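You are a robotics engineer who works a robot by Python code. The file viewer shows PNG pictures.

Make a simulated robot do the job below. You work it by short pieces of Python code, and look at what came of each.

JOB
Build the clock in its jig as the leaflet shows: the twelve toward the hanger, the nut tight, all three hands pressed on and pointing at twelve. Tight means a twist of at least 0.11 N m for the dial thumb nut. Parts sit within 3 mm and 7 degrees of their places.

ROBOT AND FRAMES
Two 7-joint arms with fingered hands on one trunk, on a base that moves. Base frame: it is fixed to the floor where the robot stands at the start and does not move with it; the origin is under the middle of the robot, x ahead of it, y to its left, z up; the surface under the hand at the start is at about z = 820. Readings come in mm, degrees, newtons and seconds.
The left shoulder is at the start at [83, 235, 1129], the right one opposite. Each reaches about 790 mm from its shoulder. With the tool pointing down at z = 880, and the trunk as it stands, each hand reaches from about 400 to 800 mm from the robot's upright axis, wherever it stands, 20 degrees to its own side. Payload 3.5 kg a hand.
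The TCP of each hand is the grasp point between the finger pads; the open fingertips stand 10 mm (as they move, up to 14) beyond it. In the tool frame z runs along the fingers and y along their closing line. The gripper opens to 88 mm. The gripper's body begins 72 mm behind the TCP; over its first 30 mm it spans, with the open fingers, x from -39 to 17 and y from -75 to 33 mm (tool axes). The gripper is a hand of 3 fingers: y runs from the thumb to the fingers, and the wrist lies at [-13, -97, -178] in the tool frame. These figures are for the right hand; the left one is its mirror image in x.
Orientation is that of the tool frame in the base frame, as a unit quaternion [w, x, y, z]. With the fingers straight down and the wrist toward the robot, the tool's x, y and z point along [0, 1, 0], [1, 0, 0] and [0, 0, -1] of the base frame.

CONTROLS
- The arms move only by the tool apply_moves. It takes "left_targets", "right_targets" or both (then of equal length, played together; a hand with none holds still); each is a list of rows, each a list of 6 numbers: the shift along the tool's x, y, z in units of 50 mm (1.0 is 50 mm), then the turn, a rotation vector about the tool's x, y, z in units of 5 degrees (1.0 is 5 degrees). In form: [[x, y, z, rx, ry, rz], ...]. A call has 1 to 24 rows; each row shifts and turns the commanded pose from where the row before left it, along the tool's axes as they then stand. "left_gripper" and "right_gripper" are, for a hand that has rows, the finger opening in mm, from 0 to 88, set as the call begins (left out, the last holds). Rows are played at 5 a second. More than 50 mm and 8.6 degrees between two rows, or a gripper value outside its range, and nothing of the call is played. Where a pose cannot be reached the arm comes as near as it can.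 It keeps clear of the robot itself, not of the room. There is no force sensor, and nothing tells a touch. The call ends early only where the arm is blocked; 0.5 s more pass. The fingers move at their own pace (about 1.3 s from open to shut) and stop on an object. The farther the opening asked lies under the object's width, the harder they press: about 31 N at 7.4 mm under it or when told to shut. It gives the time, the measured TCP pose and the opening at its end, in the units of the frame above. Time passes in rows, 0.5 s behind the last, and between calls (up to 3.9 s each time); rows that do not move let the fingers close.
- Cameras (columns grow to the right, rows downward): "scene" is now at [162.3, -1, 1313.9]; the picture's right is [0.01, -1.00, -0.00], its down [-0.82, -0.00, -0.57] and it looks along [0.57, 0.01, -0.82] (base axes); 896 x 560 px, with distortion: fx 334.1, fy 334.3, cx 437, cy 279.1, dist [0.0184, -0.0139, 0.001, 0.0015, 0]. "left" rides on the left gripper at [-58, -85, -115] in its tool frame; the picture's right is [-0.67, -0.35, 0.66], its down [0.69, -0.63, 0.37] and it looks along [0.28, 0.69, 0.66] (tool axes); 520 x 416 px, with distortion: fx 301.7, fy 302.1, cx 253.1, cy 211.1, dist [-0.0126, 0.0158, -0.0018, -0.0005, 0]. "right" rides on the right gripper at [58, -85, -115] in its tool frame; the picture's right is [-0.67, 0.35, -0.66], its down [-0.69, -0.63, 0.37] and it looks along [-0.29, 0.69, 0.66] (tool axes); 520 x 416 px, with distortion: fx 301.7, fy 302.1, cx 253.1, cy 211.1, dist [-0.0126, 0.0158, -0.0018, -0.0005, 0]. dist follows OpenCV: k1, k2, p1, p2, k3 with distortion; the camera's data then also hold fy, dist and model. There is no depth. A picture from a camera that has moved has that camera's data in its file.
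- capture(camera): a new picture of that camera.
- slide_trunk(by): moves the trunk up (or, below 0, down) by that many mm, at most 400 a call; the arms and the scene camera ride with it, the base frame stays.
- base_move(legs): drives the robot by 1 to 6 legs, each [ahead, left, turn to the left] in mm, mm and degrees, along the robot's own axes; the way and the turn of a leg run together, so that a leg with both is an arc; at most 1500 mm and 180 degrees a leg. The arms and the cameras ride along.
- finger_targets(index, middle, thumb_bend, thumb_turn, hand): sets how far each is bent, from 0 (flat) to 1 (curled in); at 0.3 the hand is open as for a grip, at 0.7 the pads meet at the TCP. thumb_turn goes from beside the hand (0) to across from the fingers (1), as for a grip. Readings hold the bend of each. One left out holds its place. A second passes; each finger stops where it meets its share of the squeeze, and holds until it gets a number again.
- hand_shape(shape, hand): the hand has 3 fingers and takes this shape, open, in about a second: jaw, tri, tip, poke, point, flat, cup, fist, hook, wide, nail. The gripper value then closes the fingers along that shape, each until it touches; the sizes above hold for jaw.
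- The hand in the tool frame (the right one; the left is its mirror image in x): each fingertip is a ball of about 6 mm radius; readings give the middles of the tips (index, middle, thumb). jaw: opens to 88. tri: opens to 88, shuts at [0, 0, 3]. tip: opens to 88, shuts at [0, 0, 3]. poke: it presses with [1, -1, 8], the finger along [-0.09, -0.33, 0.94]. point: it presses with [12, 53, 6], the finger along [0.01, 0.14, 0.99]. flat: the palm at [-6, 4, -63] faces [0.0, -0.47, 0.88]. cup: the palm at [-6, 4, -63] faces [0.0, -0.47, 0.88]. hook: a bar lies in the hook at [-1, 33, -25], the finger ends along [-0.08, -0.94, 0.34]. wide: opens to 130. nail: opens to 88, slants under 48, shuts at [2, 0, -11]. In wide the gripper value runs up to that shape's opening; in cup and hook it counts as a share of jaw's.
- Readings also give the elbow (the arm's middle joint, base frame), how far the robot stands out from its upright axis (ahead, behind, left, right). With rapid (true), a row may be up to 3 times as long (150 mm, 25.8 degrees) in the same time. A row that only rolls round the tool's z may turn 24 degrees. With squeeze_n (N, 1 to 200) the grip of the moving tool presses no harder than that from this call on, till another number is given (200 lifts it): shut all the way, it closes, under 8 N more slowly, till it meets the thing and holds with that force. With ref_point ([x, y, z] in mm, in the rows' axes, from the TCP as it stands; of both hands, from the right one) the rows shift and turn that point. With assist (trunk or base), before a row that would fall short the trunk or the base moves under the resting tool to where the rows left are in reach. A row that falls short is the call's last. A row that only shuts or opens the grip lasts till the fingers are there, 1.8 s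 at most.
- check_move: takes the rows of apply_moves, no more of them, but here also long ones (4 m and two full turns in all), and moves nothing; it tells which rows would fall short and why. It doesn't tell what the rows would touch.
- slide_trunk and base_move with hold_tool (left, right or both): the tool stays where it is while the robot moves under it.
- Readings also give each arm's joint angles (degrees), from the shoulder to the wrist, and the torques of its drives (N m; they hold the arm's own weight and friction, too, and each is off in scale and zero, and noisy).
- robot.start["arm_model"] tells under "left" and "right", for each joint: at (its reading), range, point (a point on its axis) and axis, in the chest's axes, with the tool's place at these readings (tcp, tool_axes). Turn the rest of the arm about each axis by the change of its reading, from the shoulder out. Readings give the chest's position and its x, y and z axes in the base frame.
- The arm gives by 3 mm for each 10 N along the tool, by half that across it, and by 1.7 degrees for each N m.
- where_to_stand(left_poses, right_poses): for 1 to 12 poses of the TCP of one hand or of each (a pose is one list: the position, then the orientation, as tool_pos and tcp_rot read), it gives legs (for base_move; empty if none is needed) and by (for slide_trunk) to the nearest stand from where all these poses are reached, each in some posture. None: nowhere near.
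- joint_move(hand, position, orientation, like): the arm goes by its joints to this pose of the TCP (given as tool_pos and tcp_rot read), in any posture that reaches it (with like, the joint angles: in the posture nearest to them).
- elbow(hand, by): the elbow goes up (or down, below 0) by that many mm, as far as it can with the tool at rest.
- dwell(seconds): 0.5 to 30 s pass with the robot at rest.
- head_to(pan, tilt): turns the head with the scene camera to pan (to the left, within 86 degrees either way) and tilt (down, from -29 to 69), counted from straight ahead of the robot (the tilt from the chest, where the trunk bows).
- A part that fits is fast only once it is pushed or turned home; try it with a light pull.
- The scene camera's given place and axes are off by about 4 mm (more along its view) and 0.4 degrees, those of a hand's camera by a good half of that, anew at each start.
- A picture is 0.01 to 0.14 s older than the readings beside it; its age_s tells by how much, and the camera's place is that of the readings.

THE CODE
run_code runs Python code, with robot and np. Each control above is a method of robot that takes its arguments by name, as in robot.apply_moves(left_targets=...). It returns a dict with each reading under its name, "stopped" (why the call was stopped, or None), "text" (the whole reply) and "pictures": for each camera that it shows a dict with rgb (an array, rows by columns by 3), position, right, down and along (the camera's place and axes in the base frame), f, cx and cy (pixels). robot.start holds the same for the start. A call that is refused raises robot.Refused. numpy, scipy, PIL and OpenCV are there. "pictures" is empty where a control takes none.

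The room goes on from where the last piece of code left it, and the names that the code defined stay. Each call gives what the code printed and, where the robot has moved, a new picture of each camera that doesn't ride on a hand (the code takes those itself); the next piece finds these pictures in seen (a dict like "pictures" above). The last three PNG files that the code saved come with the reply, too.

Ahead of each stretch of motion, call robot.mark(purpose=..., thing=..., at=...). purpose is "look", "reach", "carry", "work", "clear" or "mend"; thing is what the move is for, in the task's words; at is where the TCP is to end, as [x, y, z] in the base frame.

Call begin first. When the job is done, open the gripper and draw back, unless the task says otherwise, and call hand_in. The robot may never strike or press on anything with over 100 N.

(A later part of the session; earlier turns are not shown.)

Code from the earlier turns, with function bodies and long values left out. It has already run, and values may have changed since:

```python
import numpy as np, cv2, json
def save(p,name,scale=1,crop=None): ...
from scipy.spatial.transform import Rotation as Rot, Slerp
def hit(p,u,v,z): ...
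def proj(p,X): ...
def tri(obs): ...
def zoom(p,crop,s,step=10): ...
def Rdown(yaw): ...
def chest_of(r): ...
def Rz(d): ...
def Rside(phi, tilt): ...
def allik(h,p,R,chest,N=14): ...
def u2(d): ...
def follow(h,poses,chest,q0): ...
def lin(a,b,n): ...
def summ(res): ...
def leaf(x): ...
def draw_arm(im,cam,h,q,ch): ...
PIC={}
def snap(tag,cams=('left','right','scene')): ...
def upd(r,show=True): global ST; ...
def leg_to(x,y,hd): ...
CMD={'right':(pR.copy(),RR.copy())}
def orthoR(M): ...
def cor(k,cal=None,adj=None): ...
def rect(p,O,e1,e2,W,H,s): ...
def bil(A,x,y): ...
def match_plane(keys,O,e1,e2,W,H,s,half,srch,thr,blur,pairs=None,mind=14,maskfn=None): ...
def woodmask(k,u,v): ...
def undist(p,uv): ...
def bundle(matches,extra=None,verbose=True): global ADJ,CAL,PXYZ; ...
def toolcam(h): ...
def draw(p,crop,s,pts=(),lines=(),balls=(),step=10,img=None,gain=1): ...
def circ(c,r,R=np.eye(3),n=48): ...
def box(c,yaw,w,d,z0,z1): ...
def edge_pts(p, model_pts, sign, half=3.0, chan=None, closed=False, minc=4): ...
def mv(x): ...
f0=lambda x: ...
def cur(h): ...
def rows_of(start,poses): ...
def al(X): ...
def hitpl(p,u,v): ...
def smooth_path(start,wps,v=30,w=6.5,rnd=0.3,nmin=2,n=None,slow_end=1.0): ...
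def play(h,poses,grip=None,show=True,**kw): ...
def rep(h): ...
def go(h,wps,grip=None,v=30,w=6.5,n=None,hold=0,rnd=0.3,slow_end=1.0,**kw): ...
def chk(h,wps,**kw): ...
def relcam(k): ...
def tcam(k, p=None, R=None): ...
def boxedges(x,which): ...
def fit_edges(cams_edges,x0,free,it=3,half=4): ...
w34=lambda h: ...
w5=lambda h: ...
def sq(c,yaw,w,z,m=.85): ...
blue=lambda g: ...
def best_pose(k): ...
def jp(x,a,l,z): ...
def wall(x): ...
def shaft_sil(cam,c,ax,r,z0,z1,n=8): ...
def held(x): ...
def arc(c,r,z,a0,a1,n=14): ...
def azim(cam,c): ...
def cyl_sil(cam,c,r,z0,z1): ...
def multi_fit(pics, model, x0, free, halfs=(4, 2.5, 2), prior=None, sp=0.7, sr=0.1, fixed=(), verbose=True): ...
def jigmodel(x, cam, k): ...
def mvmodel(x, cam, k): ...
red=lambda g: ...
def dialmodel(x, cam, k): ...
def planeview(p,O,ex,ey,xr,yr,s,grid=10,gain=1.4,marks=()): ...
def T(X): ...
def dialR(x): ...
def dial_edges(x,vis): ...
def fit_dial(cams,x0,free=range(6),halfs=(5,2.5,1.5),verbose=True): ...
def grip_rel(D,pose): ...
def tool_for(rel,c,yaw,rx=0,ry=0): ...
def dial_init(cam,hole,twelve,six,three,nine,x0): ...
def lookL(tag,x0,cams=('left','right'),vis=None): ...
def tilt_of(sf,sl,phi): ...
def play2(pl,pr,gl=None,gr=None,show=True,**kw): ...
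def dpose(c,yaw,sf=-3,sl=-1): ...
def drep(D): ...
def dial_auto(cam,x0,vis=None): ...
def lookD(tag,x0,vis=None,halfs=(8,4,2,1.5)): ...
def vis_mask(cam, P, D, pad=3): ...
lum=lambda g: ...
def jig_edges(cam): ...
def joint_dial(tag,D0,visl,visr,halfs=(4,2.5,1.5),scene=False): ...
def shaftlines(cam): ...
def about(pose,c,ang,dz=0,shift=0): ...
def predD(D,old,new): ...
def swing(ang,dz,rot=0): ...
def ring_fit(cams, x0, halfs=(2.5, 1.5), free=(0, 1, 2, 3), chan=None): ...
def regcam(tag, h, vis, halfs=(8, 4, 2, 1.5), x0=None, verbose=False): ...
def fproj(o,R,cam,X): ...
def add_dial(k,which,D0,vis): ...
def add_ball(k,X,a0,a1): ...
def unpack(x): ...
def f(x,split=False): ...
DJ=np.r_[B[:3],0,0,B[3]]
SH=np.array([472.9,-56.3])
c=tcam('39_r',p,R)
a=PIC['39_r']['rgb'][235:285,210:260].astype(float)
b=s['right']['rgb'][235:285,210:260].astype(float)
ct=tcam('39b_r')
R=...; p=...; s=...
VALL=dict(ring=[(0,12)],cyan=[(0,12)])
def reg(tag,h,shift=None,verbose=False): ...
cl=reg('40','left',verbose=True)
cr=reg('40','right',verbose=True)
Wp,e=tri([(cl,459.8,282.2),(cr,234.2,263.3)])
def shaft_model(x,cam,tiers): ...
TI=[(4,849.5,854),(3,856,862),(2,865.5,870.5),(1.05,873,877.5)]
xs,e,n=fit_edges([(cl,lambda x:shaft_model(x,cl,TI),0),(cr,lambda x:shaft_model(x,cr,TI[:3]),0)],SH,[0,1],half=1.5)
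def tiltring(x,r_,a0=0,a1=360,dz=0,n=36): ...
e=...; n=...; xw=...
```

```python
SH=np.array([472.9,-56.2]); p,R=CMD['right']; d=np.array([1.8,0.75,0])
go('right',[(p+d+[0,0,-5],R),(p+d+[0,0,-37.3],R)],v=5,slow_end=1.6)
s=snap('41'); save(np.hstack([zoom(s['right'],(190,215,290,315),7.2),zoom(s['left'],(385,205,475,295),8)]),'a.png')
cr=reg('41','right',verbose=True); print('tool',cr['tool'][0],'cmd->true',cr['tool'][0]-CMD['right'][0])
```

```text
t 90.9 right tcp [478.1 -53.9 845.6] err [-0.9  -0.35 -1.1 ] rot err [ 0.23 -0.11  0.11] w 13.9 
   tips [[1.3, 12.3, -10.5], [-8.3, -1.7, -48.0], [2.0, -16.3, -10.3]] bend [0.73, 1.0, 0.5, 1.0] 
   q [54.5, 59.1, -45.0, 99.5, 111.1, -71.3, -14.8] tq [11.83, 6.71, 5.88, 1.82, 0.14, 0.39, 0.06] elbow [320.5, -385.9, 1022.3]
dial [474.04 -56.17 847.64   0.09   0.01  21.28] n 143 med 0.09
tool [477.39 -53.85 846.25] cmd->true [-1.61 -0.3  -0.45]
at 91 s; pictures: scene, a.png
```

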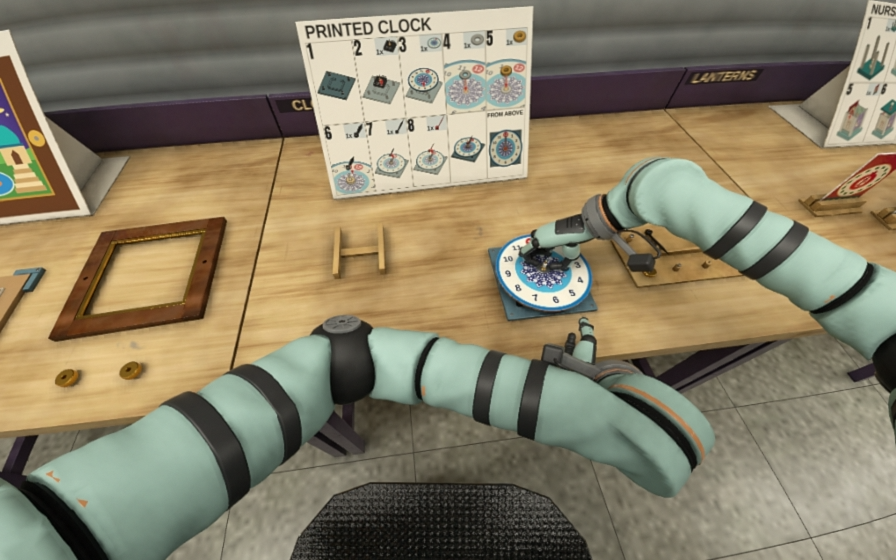

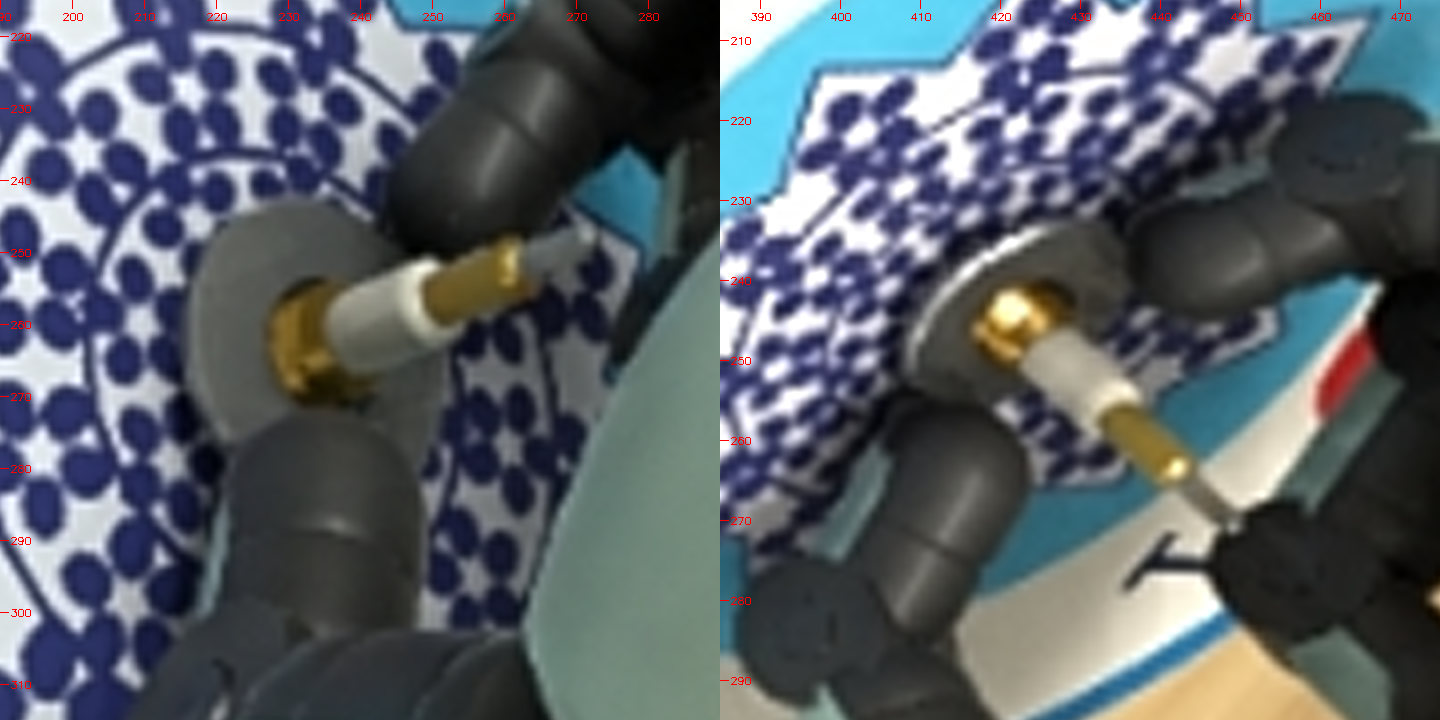

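```python
robot.mark(purpose='clear',thing='washer',at=[479,-54,890])
p,R=CMD['right']
play('right',[(p+[0,0,-.5],R)]*3,grip=30,squeeze_n=14)
s=snap('42',('left','right')); save(np.hstack([zoom(s['right'],(190,215,290,315),7.2),zoom(s['left'],(385,205,475,295),8)]),'a.png')
```

```text
t 92.5 right tcp [477.2 -53.9 845.6] err [-1.8  -0.35 -0.6 ] rot err [ 0.23 -0.11  0.11] w 28.7 
   tips [[1.4, 21.1, -9.3], [-8.0, -3.2, -40.7], [1.2, -21.3, -11.3]] bend [0.66, 0.93, 0.48, 1.0] 
   q [54.4, 59.0, -45.0, 99.5, 111.0, -71.2, -14.8] tq [12.04, 6.84, 5.53, 1.45, 0.23, 0.28, 0.05] elbow [320.5, -385.9, 1022.3]
at 93 s; pictures: scene, a.png
```

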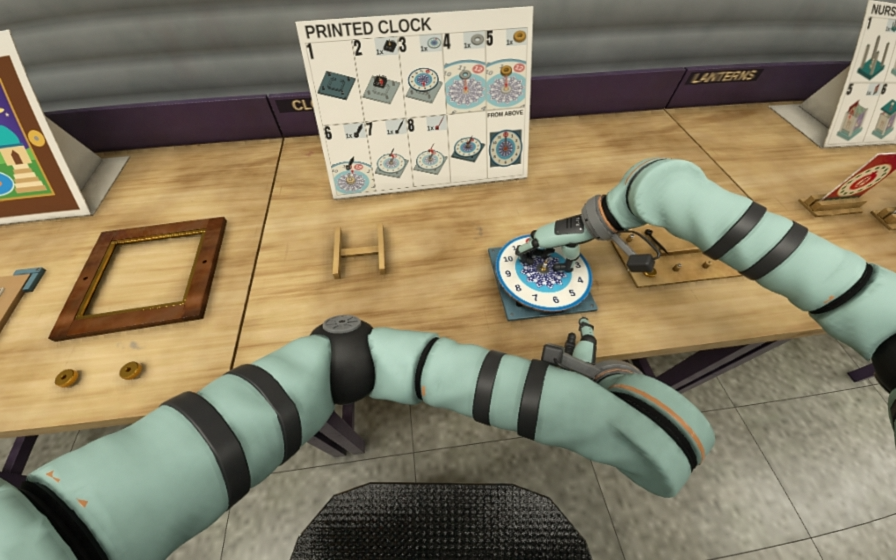

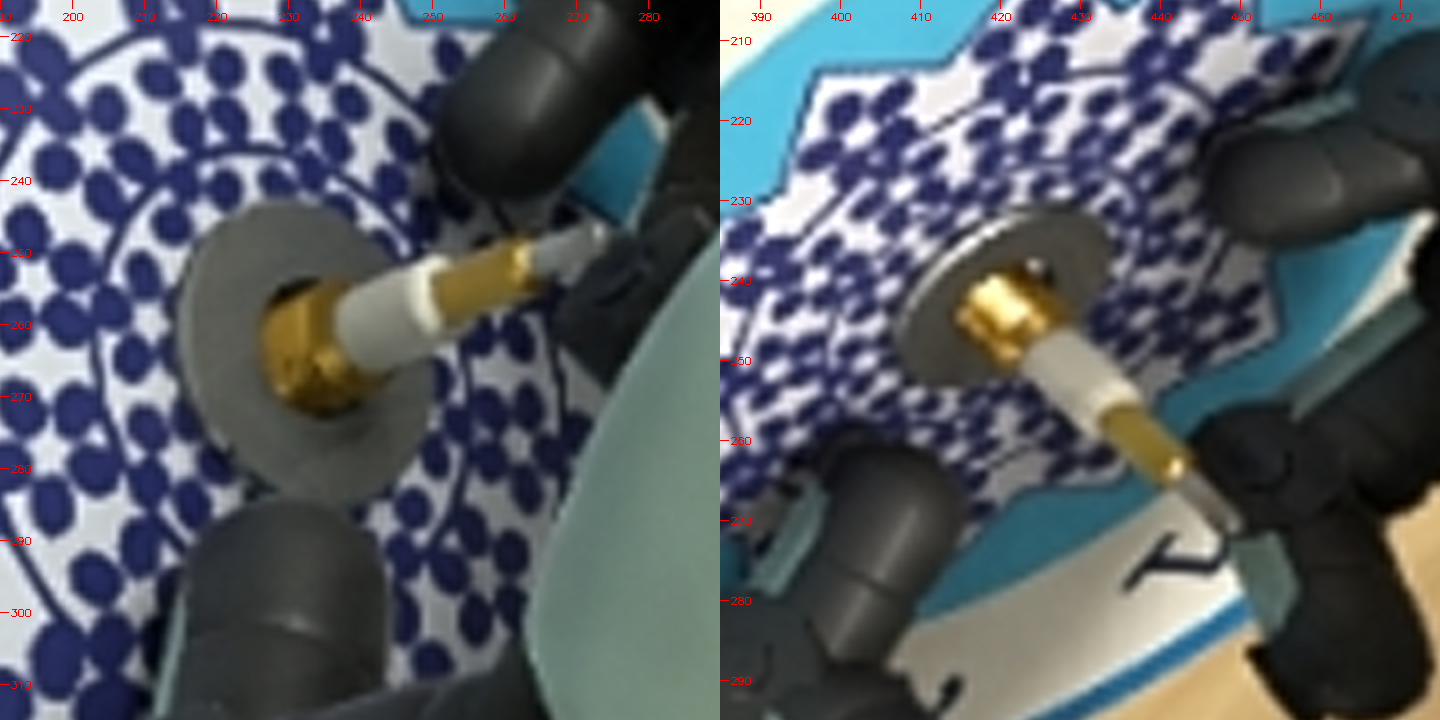

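```python
p,R=CMD['right']; Rn=Rdown(115); Nc=np.array([534.6,-236.1,825.3])
robot.mark(purpose='reach',thing='dial thumb nut',at=[534.6,-236.1,835.])
pl=smooth_path(CMD['right'],[(p+[-1,0,40],R)],v=16,slow_end=.2)[:-1]
pl+=smooth_path(pl[-1],[(p+[8,-25,52],Rdown(94)),(Nc+[0,0,45],Rn)],v=30)
play('right',pl)
r=upd(robot.hand_shape(shape='tri',hand='right'),False); rep('right')
s=snap('43'); save(s['right'],'r.png',2)
```

```text
t 95.7 right tcp [ 533.  -237.4  869.6] err [-1.6 -1.3 -0.7] rot err [ 0.19 -0.31 -0.04] w 28.7 
   tips [[1.4, 21.1, -9.3], [-8.0, -3.2, -40.7], [1.2, -21.3, -11.3]] bend [0.66, 0.93, 0.48, 1.0] 
   q [54.6, 67.3, -38.3, 70.5, 148.6, -108.9, -54.8] tq [12.44, 9.23, 5.17, 1.55, 0.26, 0.22, 0.07] elbow [311.4, -414.7, 1055.5]
t 96.6 right tcp [ 533.2 -237.3  869.7] err [-1.4 -1.2 -0.6] rot err [ 0.07 -0.34 -0.04] w 81.9 
   tips [[6.1, 47.8, 2.7], [-8.0, 45.7, 3.8], [1.2, -49.4, 2.2]] bend [0.31, 0.34, 0.34, 0.98] 
   q [54.7, 67.3, -38.4, 70.5, 148.5, -108.9, -54.7] tq [11.87, 9.33, 5.35, 0.97, 0.39, 0.2, 0.04] elbow [311.6, -415.7, 1055.7]
at 97 s; pictures: scene, r.png
```

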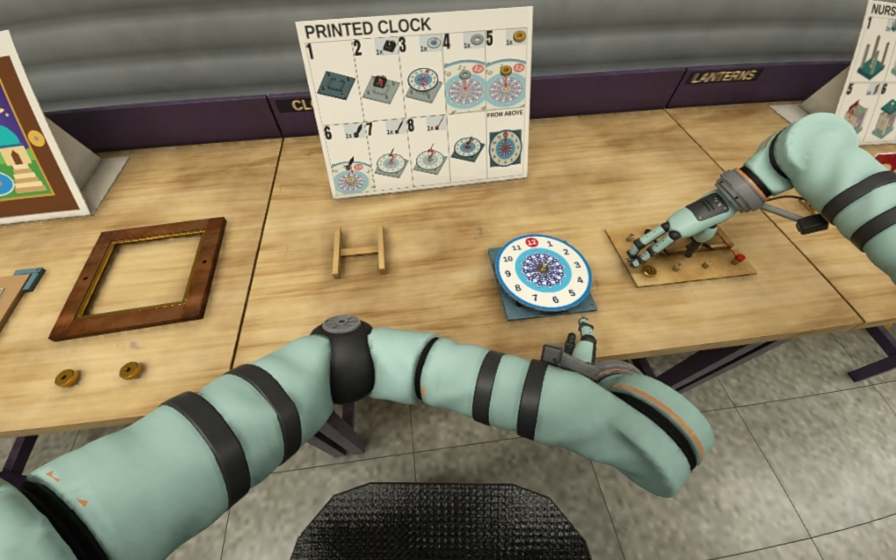

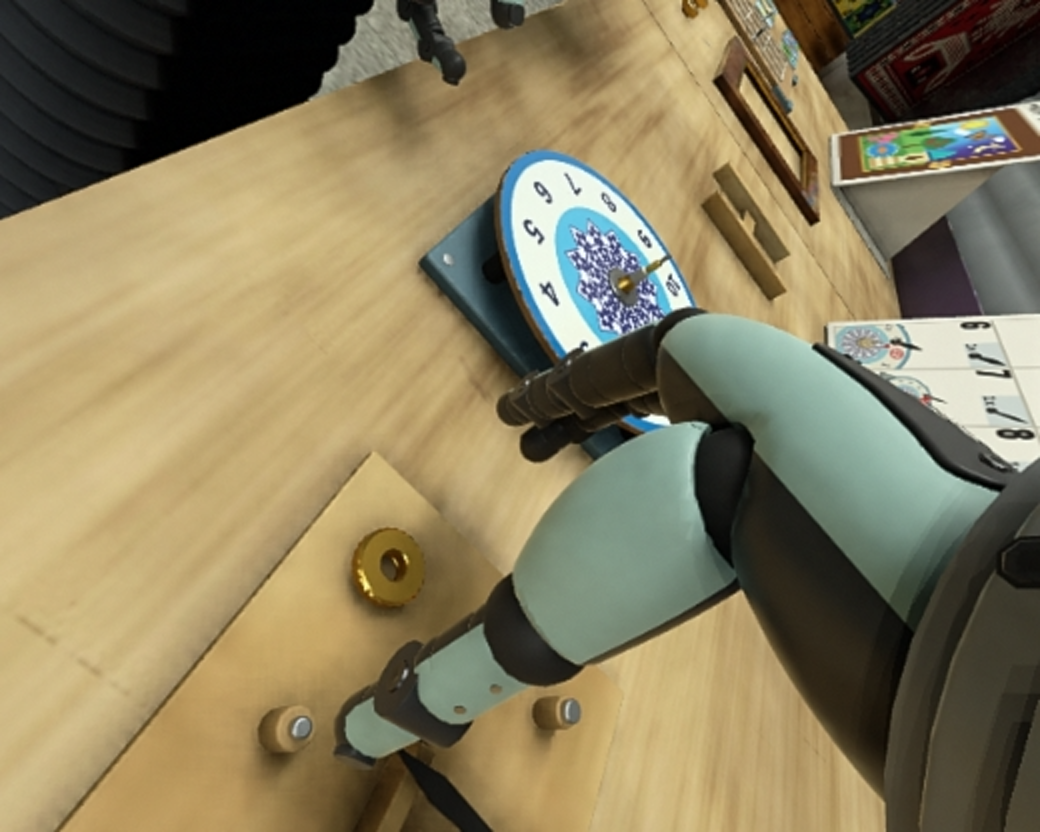

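```python
import inspect
print(CMD)
save(PIC['43_r']['rgb'],'a.png',2)
```

```text
{'right': (array([ 534.6, -236.1,  870.3]), array([[-0.91, -0.42,  0.  ],
       [-0.42,  0.91,  0.  ],
       [-0.  ,  0.  , -1.  ]])), 'left': (array([ 359.76, -113.08,  876.53]), array([[-0.02, -0.17,  0.98],
       [-1.  ,  0.  , -0.02],
       [ 0.  , -0.98, -0.17]]))}
at 97 s; pictures: a.png
```

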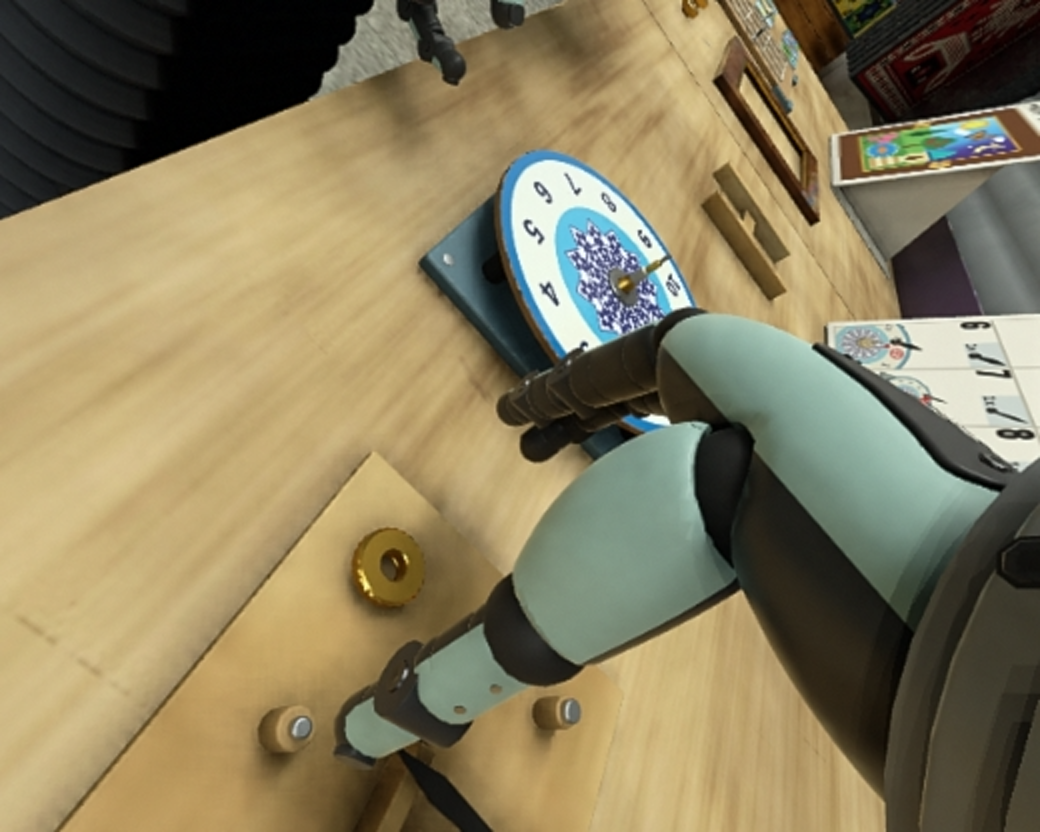

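```python
c=tcam('43_r',*CMD['right'])
N=np.array([533.0,-236.7,832.4])+[1.7,.6,.7]
def ringp(C,r,dz=0,n=48):
    t=np.linspace(0,2*np.pi,n); return np.array(C[:3])+np.c_[r*np.cos(t),r*np.sin(t),0*t+dz]
save(draw(c,(165,255,225,315),14,lines=[ringp(N,11),ringp(N,4.7),ringp(N,11,-7)]),'a.png',1)
save(draw(c,(165,255,225,315),14,gain=1.3),'b.png',1)
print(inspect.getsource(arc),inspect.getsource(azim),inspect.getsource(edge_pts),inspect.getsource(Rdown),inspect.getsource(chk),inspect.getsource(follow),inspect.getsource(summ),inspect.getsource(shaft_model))
rep('right')
```

```text
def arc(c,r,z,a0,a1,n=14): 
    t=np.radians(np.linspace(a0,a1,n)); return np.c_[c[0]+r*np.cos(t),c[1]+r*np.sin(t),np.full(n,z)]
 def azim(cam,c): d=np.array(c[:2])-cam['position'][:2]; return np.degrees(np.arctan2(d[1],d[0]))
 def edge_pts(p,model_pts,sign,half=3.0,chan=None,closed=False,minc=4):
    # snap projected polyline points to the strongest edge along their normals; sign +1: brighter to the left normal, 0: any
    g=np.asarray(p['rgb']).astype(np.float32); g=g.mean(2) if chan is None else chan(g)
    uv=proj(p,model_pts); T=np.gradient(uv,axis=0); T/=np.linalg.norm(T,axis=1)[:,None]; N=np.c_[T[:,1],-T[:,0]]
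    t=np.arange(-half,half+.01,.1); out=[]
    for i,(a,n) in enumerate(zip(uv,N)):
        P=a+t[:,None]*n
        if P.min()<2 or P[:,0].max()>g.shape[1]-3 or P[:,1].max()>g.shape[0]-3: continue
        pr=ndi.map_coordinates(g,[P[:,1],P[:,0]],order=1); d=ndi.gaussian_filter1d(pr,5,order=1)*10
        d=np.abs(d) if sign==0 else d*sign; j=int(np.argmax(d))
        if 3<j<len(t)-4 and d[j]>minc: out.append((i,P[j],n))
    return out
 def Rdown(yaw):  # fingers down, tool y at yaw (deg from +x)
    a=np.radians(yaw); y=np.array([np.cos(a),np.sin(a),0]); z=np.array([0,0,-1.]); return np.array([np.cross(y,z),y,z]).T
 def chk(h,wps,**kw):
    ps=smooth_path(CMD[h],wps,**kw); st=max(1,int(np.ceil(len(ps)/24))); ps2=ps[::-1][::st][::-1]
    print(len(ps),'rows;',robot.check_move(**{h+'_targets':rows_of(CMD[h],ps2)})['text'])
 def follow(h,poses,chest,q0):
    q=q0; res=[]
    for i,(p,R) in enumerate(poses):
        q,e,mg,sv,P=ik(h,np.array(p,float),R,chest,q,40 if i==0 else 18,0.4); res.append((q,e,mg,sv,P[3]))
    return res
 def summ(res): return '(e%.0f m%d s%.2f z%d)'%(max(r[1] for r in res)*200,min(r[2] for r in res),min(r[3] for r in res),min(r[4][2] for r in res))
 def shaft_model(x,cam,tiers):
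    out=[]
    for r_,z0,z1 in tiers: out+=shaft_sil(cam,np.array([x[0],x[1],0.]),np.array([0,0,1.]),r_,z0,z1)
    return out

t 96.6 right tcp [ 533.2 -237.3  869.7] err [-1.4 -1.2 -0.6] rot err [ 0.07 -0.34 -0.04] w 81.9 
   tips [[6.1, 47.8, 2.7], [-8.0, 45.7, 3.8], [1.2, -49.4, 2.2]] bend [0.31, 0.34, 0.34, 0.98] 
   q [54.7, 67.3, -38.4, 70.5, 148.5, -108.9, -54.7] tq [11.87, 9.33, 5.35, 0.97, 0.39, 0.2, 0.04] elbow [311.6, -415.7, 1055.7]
at 97 s; pictures: a.png, b.png
```

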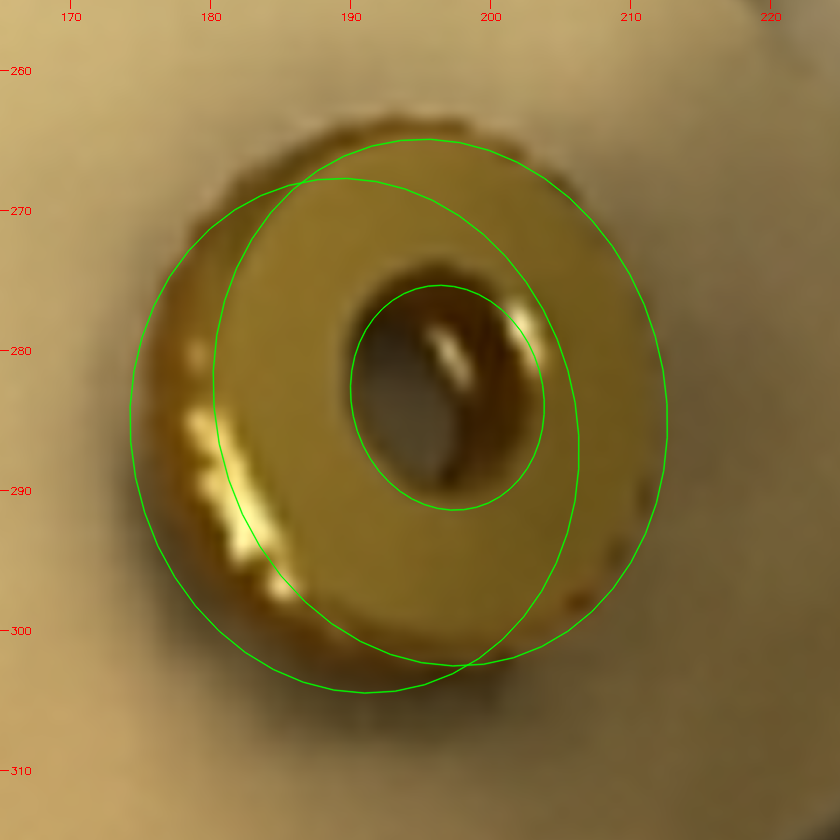

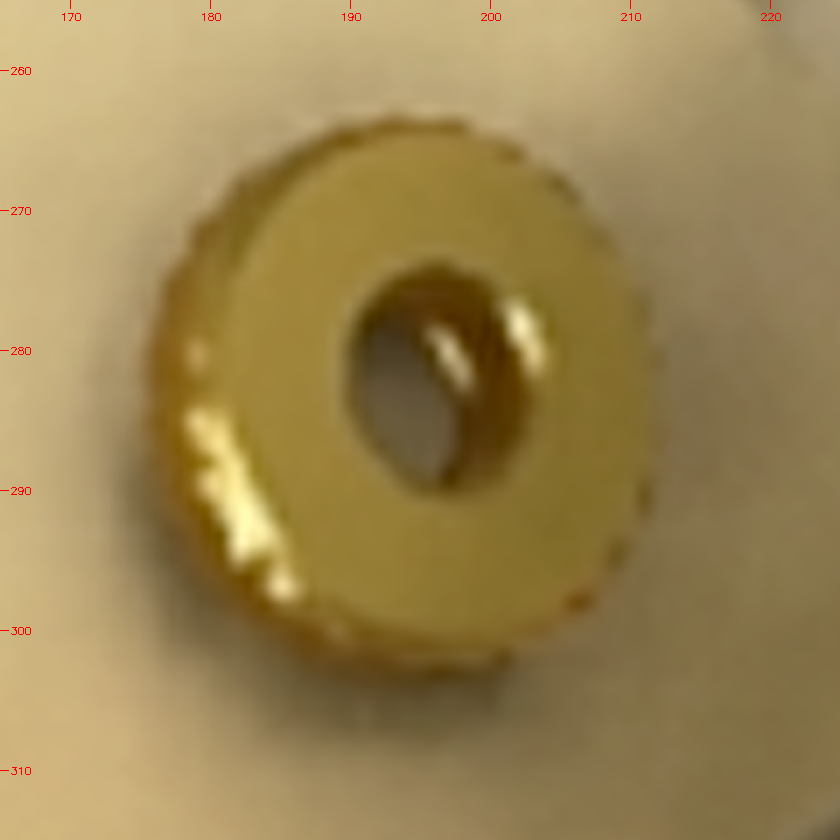

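```python
for z in (831.4,832.4,833.2):
    P=hit(c,196.2,282.2,z)
    x,rms,n=fit_edges([(c,lambda x:[ringp(x,x[3])],0)],np.r_[P,4.7],[0,1,3],half=2)
    az=azim(c,x)
    # bottom edge of hole (far side), outer bottom edge (near side), outer top edge (far side)
    hb,r2,n2=fit_edges([(c,lambda y:[arc(x,x[3],x[2]-y[0],az-50,az+50)],0)],[6.0],[0],half=2.5)
    ro,r3,n3=fit_edges([(c,lambda y:[arc(x,y[0],x[2],az-95,az+95,30)],0)],[11.0],[0],half=2)
    ob,r4,n4=fit_edges([(c,lambda y:[arc(x,ro[0],x[2]-y[0],az+130,az+230,20)],0)],[6.0],[0],half=2.5)
    print(z,x,rms,'hole depth',hb,r2,n2,'outer r',ro,r3,n3,'outer depth',ob,r4,n4)
print(c['position'])
```

```text
831.4 [ 534.13 -235.11  831.4     4.69] 0.3519552997123925 hole depth [4.64] 0.8257259088204434 13 outer r [11.5] 0.466891174327025 25 outer depth [6.85] 0.9622984015804801 20
832.4 [ 534.03 -235.75  832.4     4.66] 0.3517317053984302 hole depth [5.94] 0.920116643504341 12 outer r [11.42] 0.4654060091281484 25 outer depth [6.83] 0.9655032518482607 20
833.2 [ 533.95 -236.28  833.2     4.64] 0.35861811993948384 hole depth [4.58] 0.8257246702386508 13 outer r [11.36] 0.46689121599318145 25 outer depth [6.77] 0.9655039766365477 20
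[ 518.46 -337.07  987.66]
at 97 s; pictures: none, as the robot has not moved
```

```python
R=Rdown(115); pN=np.array([534.1,-235.5,0])+R@np.array([0.5,0,0])
robot.mark(purpose='reach',thing='dial thumb nut',at=[pN[0],pN[1],835])
go('right',[(pN+[0,0,850],R),(pN+[0,0,836.5],R)],grip=36,v=7,slow_end=1.6)
snap('44',('right',)); save(PIC['44_r']['rgb'],'a.png',2)
c=tcam('44_r',*CMD['right']); N=np.array([534.1,-235.5,831.4])
tips=[CMD['right'][0]+R@np.array(t) for t in ST['right_fingertips']]
print(tips)
u,v=proj(c,N).ravel(); save(draw(c,(int(u-50),int(v-50),int(u+50),int(v+50)),9,lines=[ringp(N,11.2),ringp(N,4.7)],balls=[(t,6) for t in tips],gain=1.4),'b.png',1)
```

```text
t 98.7 right tcp [ 532.8 -236.6  835.3] err [-0.85 -0.89 -1.2 ] rot err [ 0.16 -0.2  -0.04] w 35.7 
   tips [[8.3, 23.5, 3.0], [-6.9, 23.6, 3.3], [0.8, -24.1, 2.3]] bend [0.54, 0.54, 0.53, 1.0] 
   q [52.1, 64.5, -38.0, 68.4, 144.9, -106.5, -58.5] tq [10.98, 8.65, 4.6, 0.79, 0.11, 0.07, -0.01] elbow [308.2, -411.5, 1038.3]
[array([ 516.19, -217.92,  833.5 ]), array([ 529.93, -211.41,  833.2 ]), array([ 543.11, -257.89,  834.2 ])]
at 99 s; pictures: scene, a.png, b.png
```

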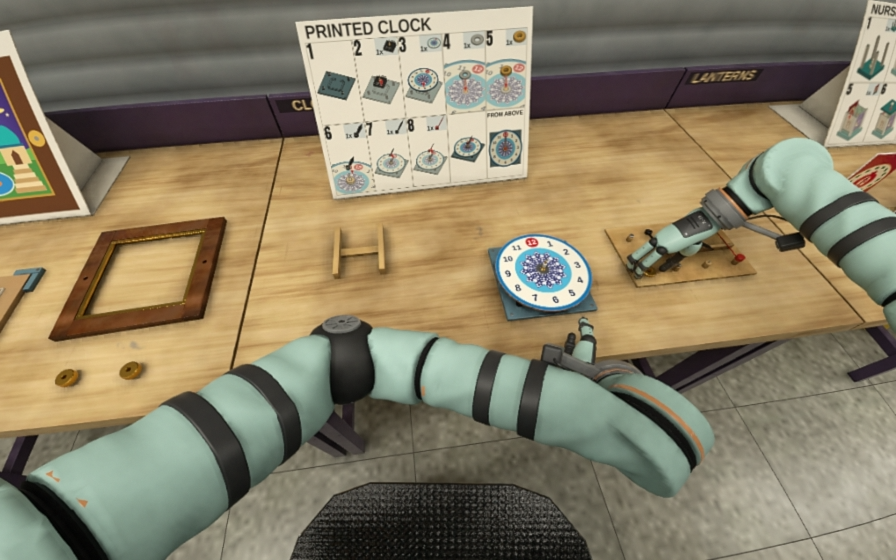

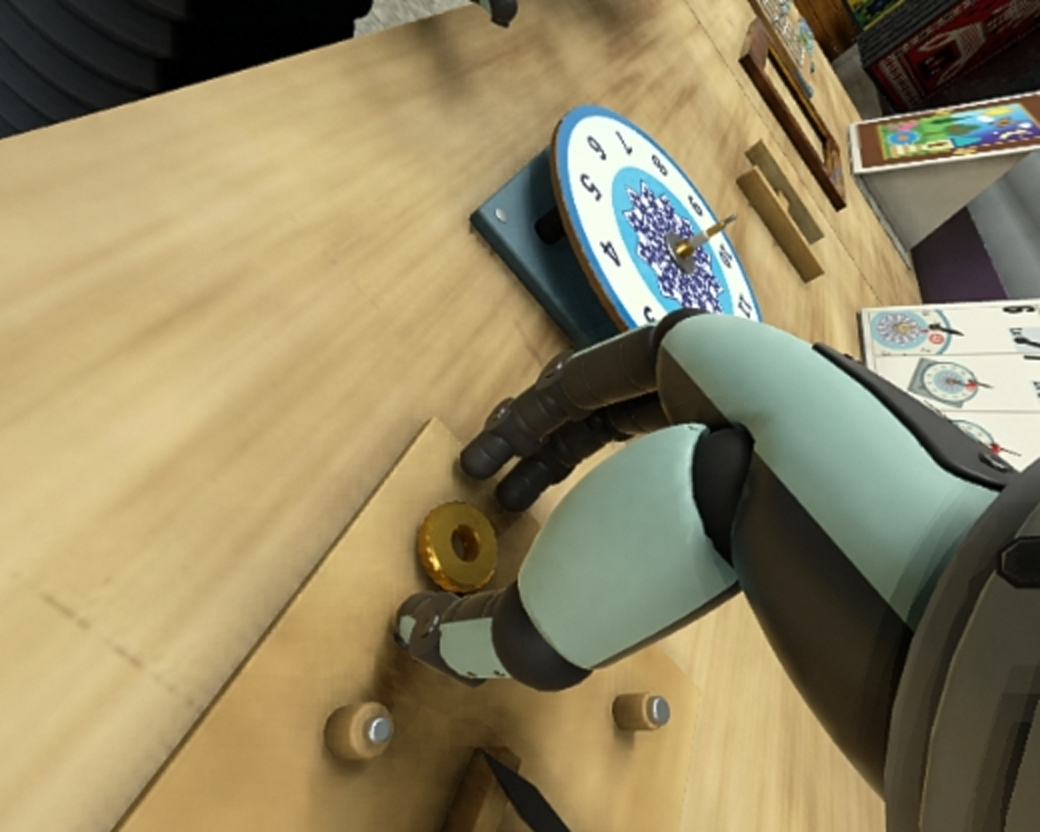

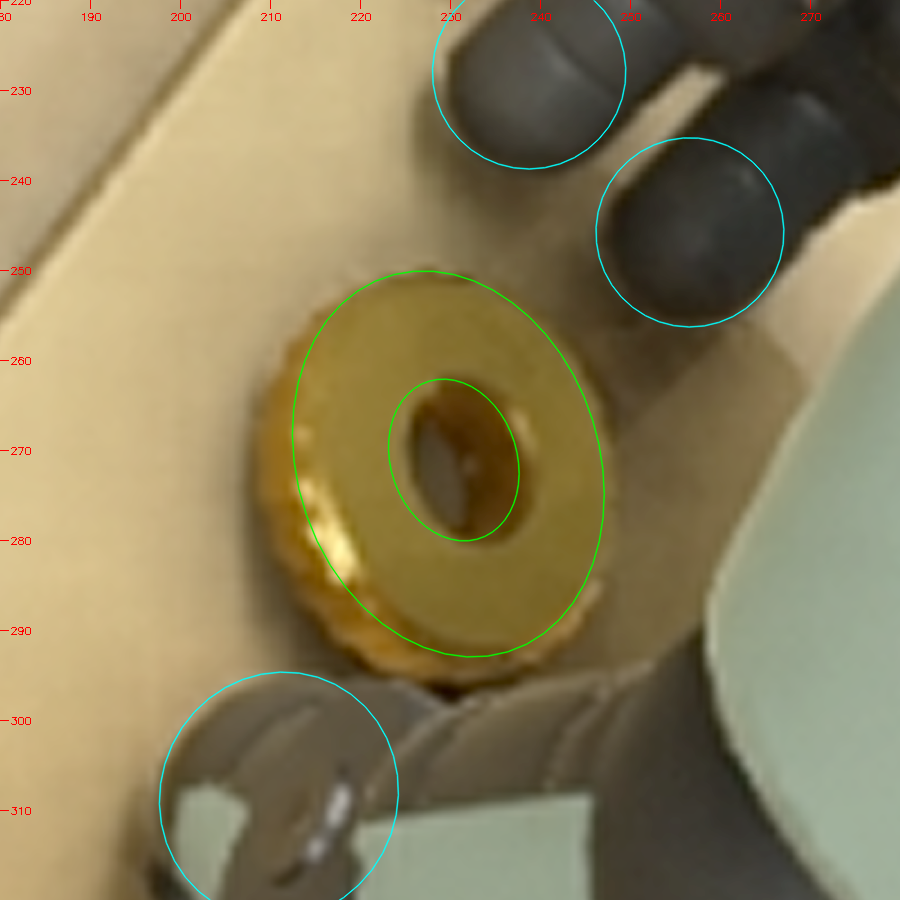

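```python
c43=tcam('43_r',np.array([534.6,-236.1,870.3]),R); c44=tcam('44_r',*CMD['right'])
P=hit(c44,232.3,271,832)
x,rms,n=fit_edges([(c44,lambda x:[ringp(x,x[3])],0)],np.r_[P,4.7],[0,1,3],half=2); print(x,rms,n); u44=proj(c44,x[:3]).ravel()
x3,rms,n=fit_edges([(c43,lambda x:[ringp(x,x[3])],0)],np.r_[534.1,-235.2,831.4,4.7],[0,1,3],half=2); u43=proj(c43,x3[:3]).ravel()
print(u43,u44,tri([(c43,*u43),(c44,*u44)]))
for z in (831,832,833): print(z,R.T@(hit(c44,*u44,z)-CMD['right'][0]))
```

```text
[ 534.72 -235.    832.      4.7 ] 0.46805751256775346 48
[196.32 282.26] [232.37 271.34] (array([ 533.98, -237.8 ,  835.44]), [0.26, 0.26])
831 [-1.75  0.89  5.5 ]
832 [-1.27  0.19  4.5 ]
833 [-0.79 -0.5   3.5 ]
at 99 s; pictures: none, as the robot has not moved
```

```python
p=CMD['right'][0]+R@np.array([-1.7,0.3,0]); p[2]=834.0
robot.mark(purpose='reach',thing='dial thumb nut',at=list(p))
go('right',[(p,R)],n=3)
play('right',[(p,R)]*3,grip=0,squeeze_n=14)
snap('45',('right',))
robot.mark(purpose='carry',thing='dial thumb nut',at=list(p+[0,0,14]))
go('right',[(p+[0,0,14],R)],n=4)
snap('46',('right',))
ims=[]
for k in('45_r','46_r'):
    ims.append(draw(tcam(k),(185,215,285,315),6,lines=[ringp([0.5,0,2.6],11.2),ringp([0.5,0,2.6],4.7)],gain=1.4))
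save(np.hstack(ims),'a.png',1)
```

```text
t 99.7 right tcp [ 532.  -235.5  835.6] err [-3.06 -0.78  1.6 ] rot err [ 0.16 -0.2  -0.04] w 36.3 
   tips [[7.9, 22.4, 2.6], [-6.9, 23.6, 3.3], [1.2, -25.6, 1.6]] bend [0.54, 0.54, 0.52, 1.0] 
   q [52.4, 64.1, -38.1, 67.7, 144.9, -106.7, -58.6] tq [10.03, 7.85, 3.47, 1.1, -0.28, 0.29, -0.06] elbow [313.7, -406.4, 1039.0]
t 100.8 right tcp [ 534.  -233.7  835.7] err [-1.06  1.02  1.7 ] rot err [ 0.5  -0.12  0.07] w 18.2 
   tips [[7.9, 17.5, 4.6], [-7.4, 12.5, 3.5], [1.9, -17.3, 2.8]] bend [0.58, 0.63, 0.61, 1.0] 
   q [52.5, 64.0, -38.1, 67.6, 145.1, -106.7, -58.6] tq [7.81, 8.97, 2.99, -0.25, -0.89, -0.53, -0.09] elbow [313.7, -409.2, 1037.3]
t 102.1 right tcp [ 532.8 -236.5  847.9] err [-2.26 -1.78 -0.1 ] rot err [ 0.05 -0.22 -0.04] w 11.1 
   tips [[7.5, 10.6, 2.7], [-7.0, 7.2, 2.0], [0.1, -10.3, 1.1]] bend [0.65, 0.7, 0.64, 1.0] 
   q [53.0, 65.3, -38.0, 69.1, 145.9, -107.3, -57.0] tq [11.52, 9.8, 5.31, 1.13, 0.41, 0.12, 0.05] elbow [311.7, -412.3, 1043.6]
at 102 s; pictures: scene, a.png
```

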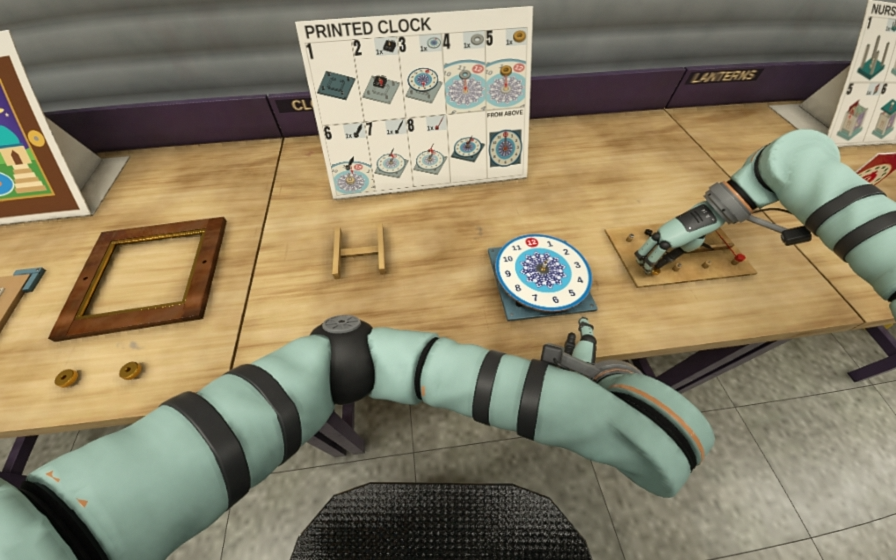

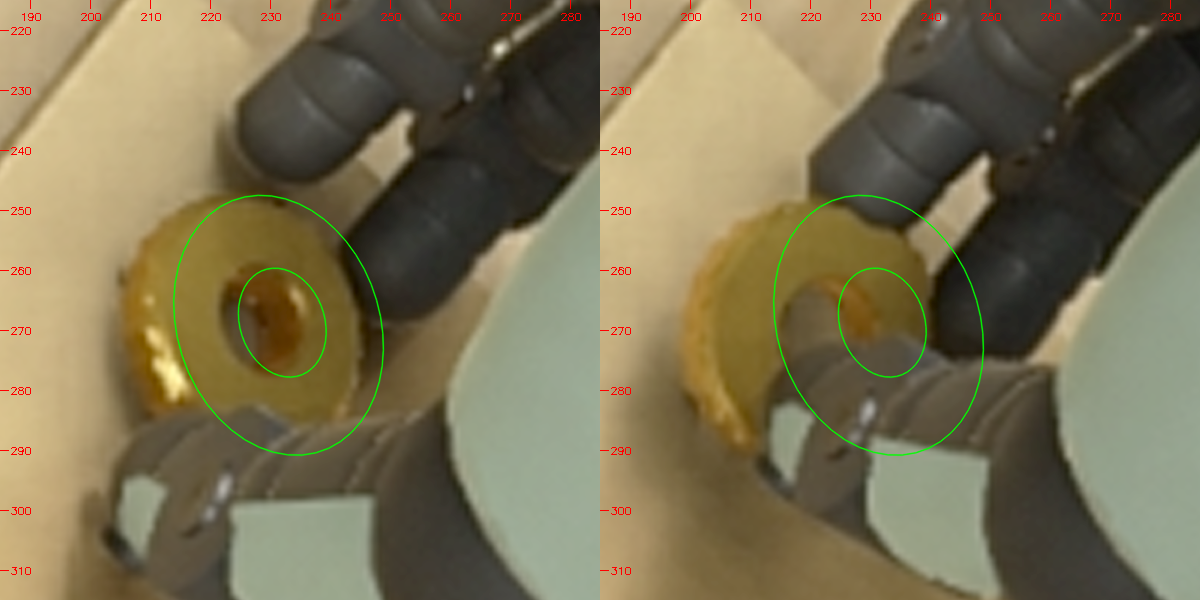

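```python
p=CMD['right'][0].copy(); p[2]=862
robot.mark(purpose='mend',thing='dial thumb nut',at=list(p))
go('right',[(p,R)],n=3)
r=robot.hand_shape(shape='nail',hand='right'); upd(r,False); rep('right')
snap('47',('right',)); save(PIC['47_r']['rgb'],'a.png',2)
```

```text
t 103.1 right tcp [ 533.3 -235.9  861.9] err [-1.76 -1.18 -0.1 ] rot err [ 0.07 -0.34 -0.04] w 8.4 
   tips [[7.5, 10.6, 2.7], [-7.0, 7.2, 2.0], [-0.8, -9.9, 2.0]] bend [0.65, 0.7, 0.65, 1.0] 
   q [54.1, 66.4, -38.0, 70.0, 147.3, -108.4, -55.3] tq [12.17, 9.28, 5.15, 0.9, 0.4, 0.17, 0.03] elbow [312.7, -416.6, 1051.9]
t 104.0 right tcp [ 533.2 -235.7  861.7] err [-1.86 -0.98 -0.3 ] rot err [ 0.05 -0.22 -0.04] w 80.8 
   tips [[1.3, 46.6, 2.6], [-7.9, -3.2, -37.7], [-0.4, -47.2, 2.9]] bend [0.32, 0.92, 0.32, 0.97] 
   q [54.1, 66.4, -38.0, 69.9, 147.4, -108.4, -55.4] tq [11.82, 9.46, 5.34, 0.82, 0.35, 0.15, 0.0] elbow [312.7, -416.6, 1051.9]
at 104 s; pictures: scene, a.png
```

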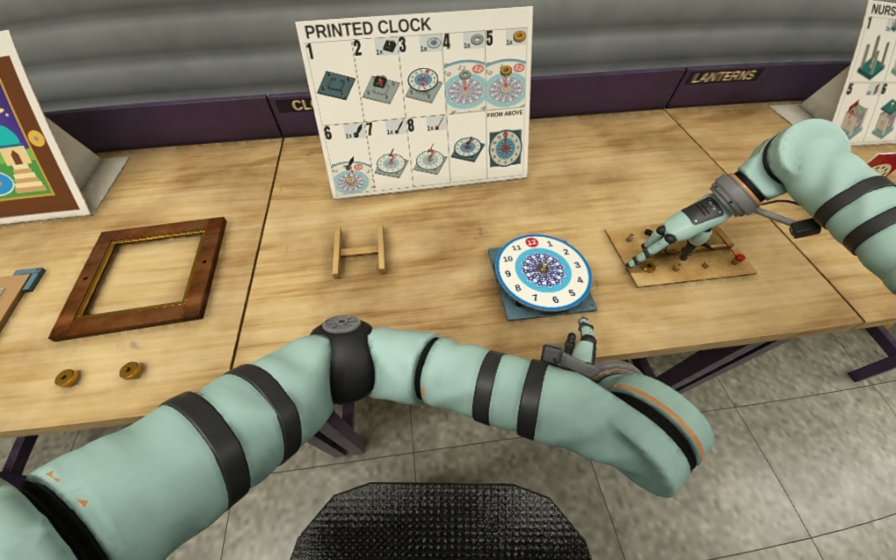

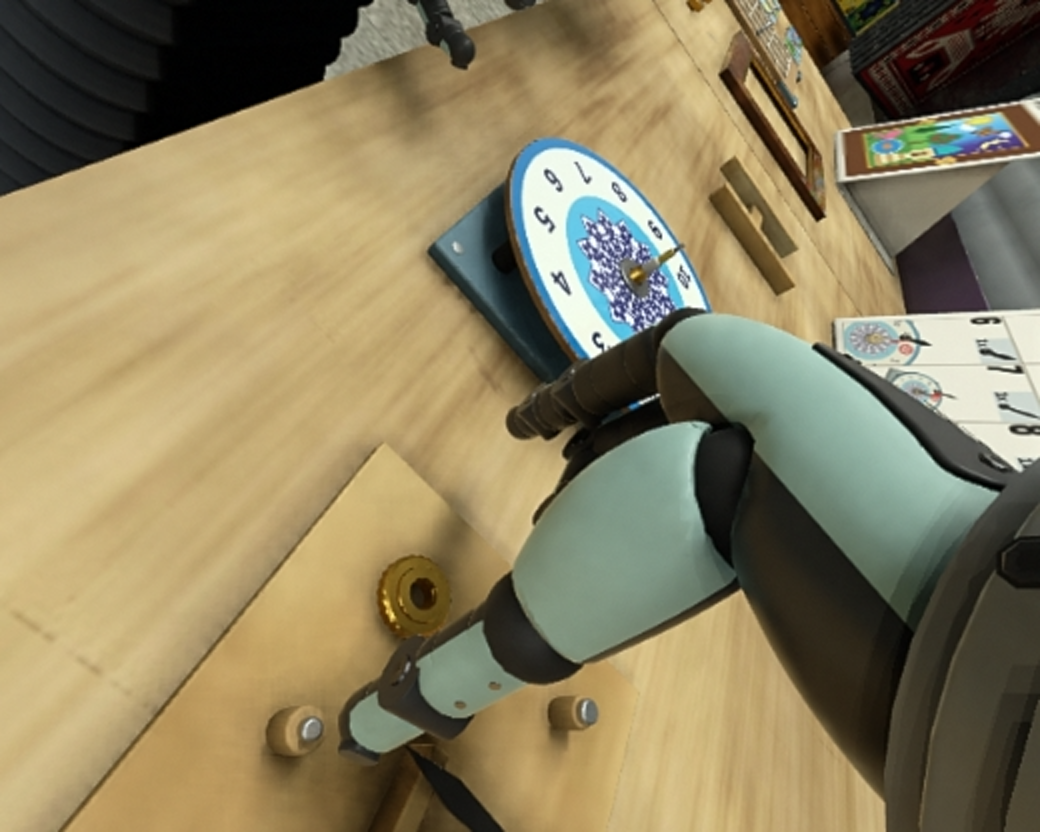

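```python
c47=tcam('47_r',*CMD['right'])
save(draw(c47,(178,268,238,328),14,gain=1.3),'a.png',1)
print([ (k,PIC[k]['cam']) for k in PIC][:200])
snap('47',('scene','left'))
save(draw(PIC['47_s'],(480,20,540,110),10),'b.png',1)
save(PIC['47_l']['rgb'],'c.png',2)
```

```text
[('0_l', 'left'), ('0_r', 'right'), ('0_s', 'scene'), ('1_l', 'left'), ('1_r', 'right'), ('1_s', 'scene'), ('2_l', 'left'), ('2_r', 'right'), ('2_s', 'scene'), ('3_l', 'left'), ('3_r', 'right'), ('3_s', 'scene'), ('3b_l', 'left'), ('3b_r', 'right'), ('3b_s', 'scene'), ('4_l', 'left'), ('4_r', 'right'), ('4_s', 'scene'), ('5_l', 'left'), ('5_r', 'right'), ('5_s', 'scene'), ('6_r', 'right'), ('7_r', 'right'), ('8_l', 'left'), ('8_r', 'right'), ('8_s', 'scene'), ('9_r', 'right'), ('9_s', 'scene'), ('10_r', 'right'), ('10_s', 'scene'), ('11_r', 'right'), ('12_r', 'right'), ('12_s', 'scene'), ('13_l', 'left'), ('14_l', 'left'), ('14_r', 'right'), ('14_s', 'scene'), ('15_l', 'left'), ('15_r', 'right'), ('16_l', 'left'), ('16_r', 'right'), ('17_l', 'left'), ('17_r', 'right'), ('18_l', 'left'), ('18_r', 'right'), ('19_l', 'left'), ('19_r', 'right'), ('20_l', 'left'), ('20_r', 'right'), ('21_l', 'left'), ('21_r', 'right'), ('22_l', 'left'), ('22_r', 'right'), ('23_l', 'left'), ('23_r', 'right'), ('24_l', 'left'), ('24_r', 'right'), ('24_s', 'scene'), ('25_l', 'left'), ('25_r', 'right'), ('25b_l', 'left'), ('25b_r', 'right'), ('25b_s', 'scene'), ('26_l', 'left'), ('26_r', 'right'), ('26_s', 'scene'), ('27_l', 'left'), ('27_r', 'right'), ('27_s', 'scene'), ('28_l', 'left'), ('28_r', 'right'), ('28_s', 'scene'), ('29_l', 'left'), ('29_r', 'right'), ('29_s', 'scene'), ('30_l', 'left'), ('30_r', 'right'), ('30_s', 'scene'), ('31_l', 'left'), ('31_r', 'right'), ('31_s', 'scene'), ('32_l', 'left'), ('32_r', 'right'),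 ('33_l', 'left'), ('33_r', 'right'), ('34_l', 'left'), ('34_r', 'right'), ('34_s', 'scene'), ('35_l', 'left'), ('35_r', 'right'), ('35_s', 'scene'), ('36_l', 'left'), ('36_r', 'right'), ('37_l', 'left'), ('37_r', 'right'), ('38_l', 'left'), ('38_r', 'right'), ('39_l', 'left'), ('39_r', 'right'), ('39b_r', 'right'), ('40_l', 'left'), ('40_r', 'right'), ('40_s', 'scene'), ('41_l', 'left'), ('41_r', 'right'), ('41_s', 'scene'), ('42_l', 'left'), ('42_r', 'right'), ('43_l', 'left'), ('43_r', 'right'), ('43_s', 'scene'), ('44_r', 'right'), ('45_r', 'right'), ('46_r', 'right'), ('47_r', 'right')]
at 104 s; pictures: a.png, b.png, c.png
```

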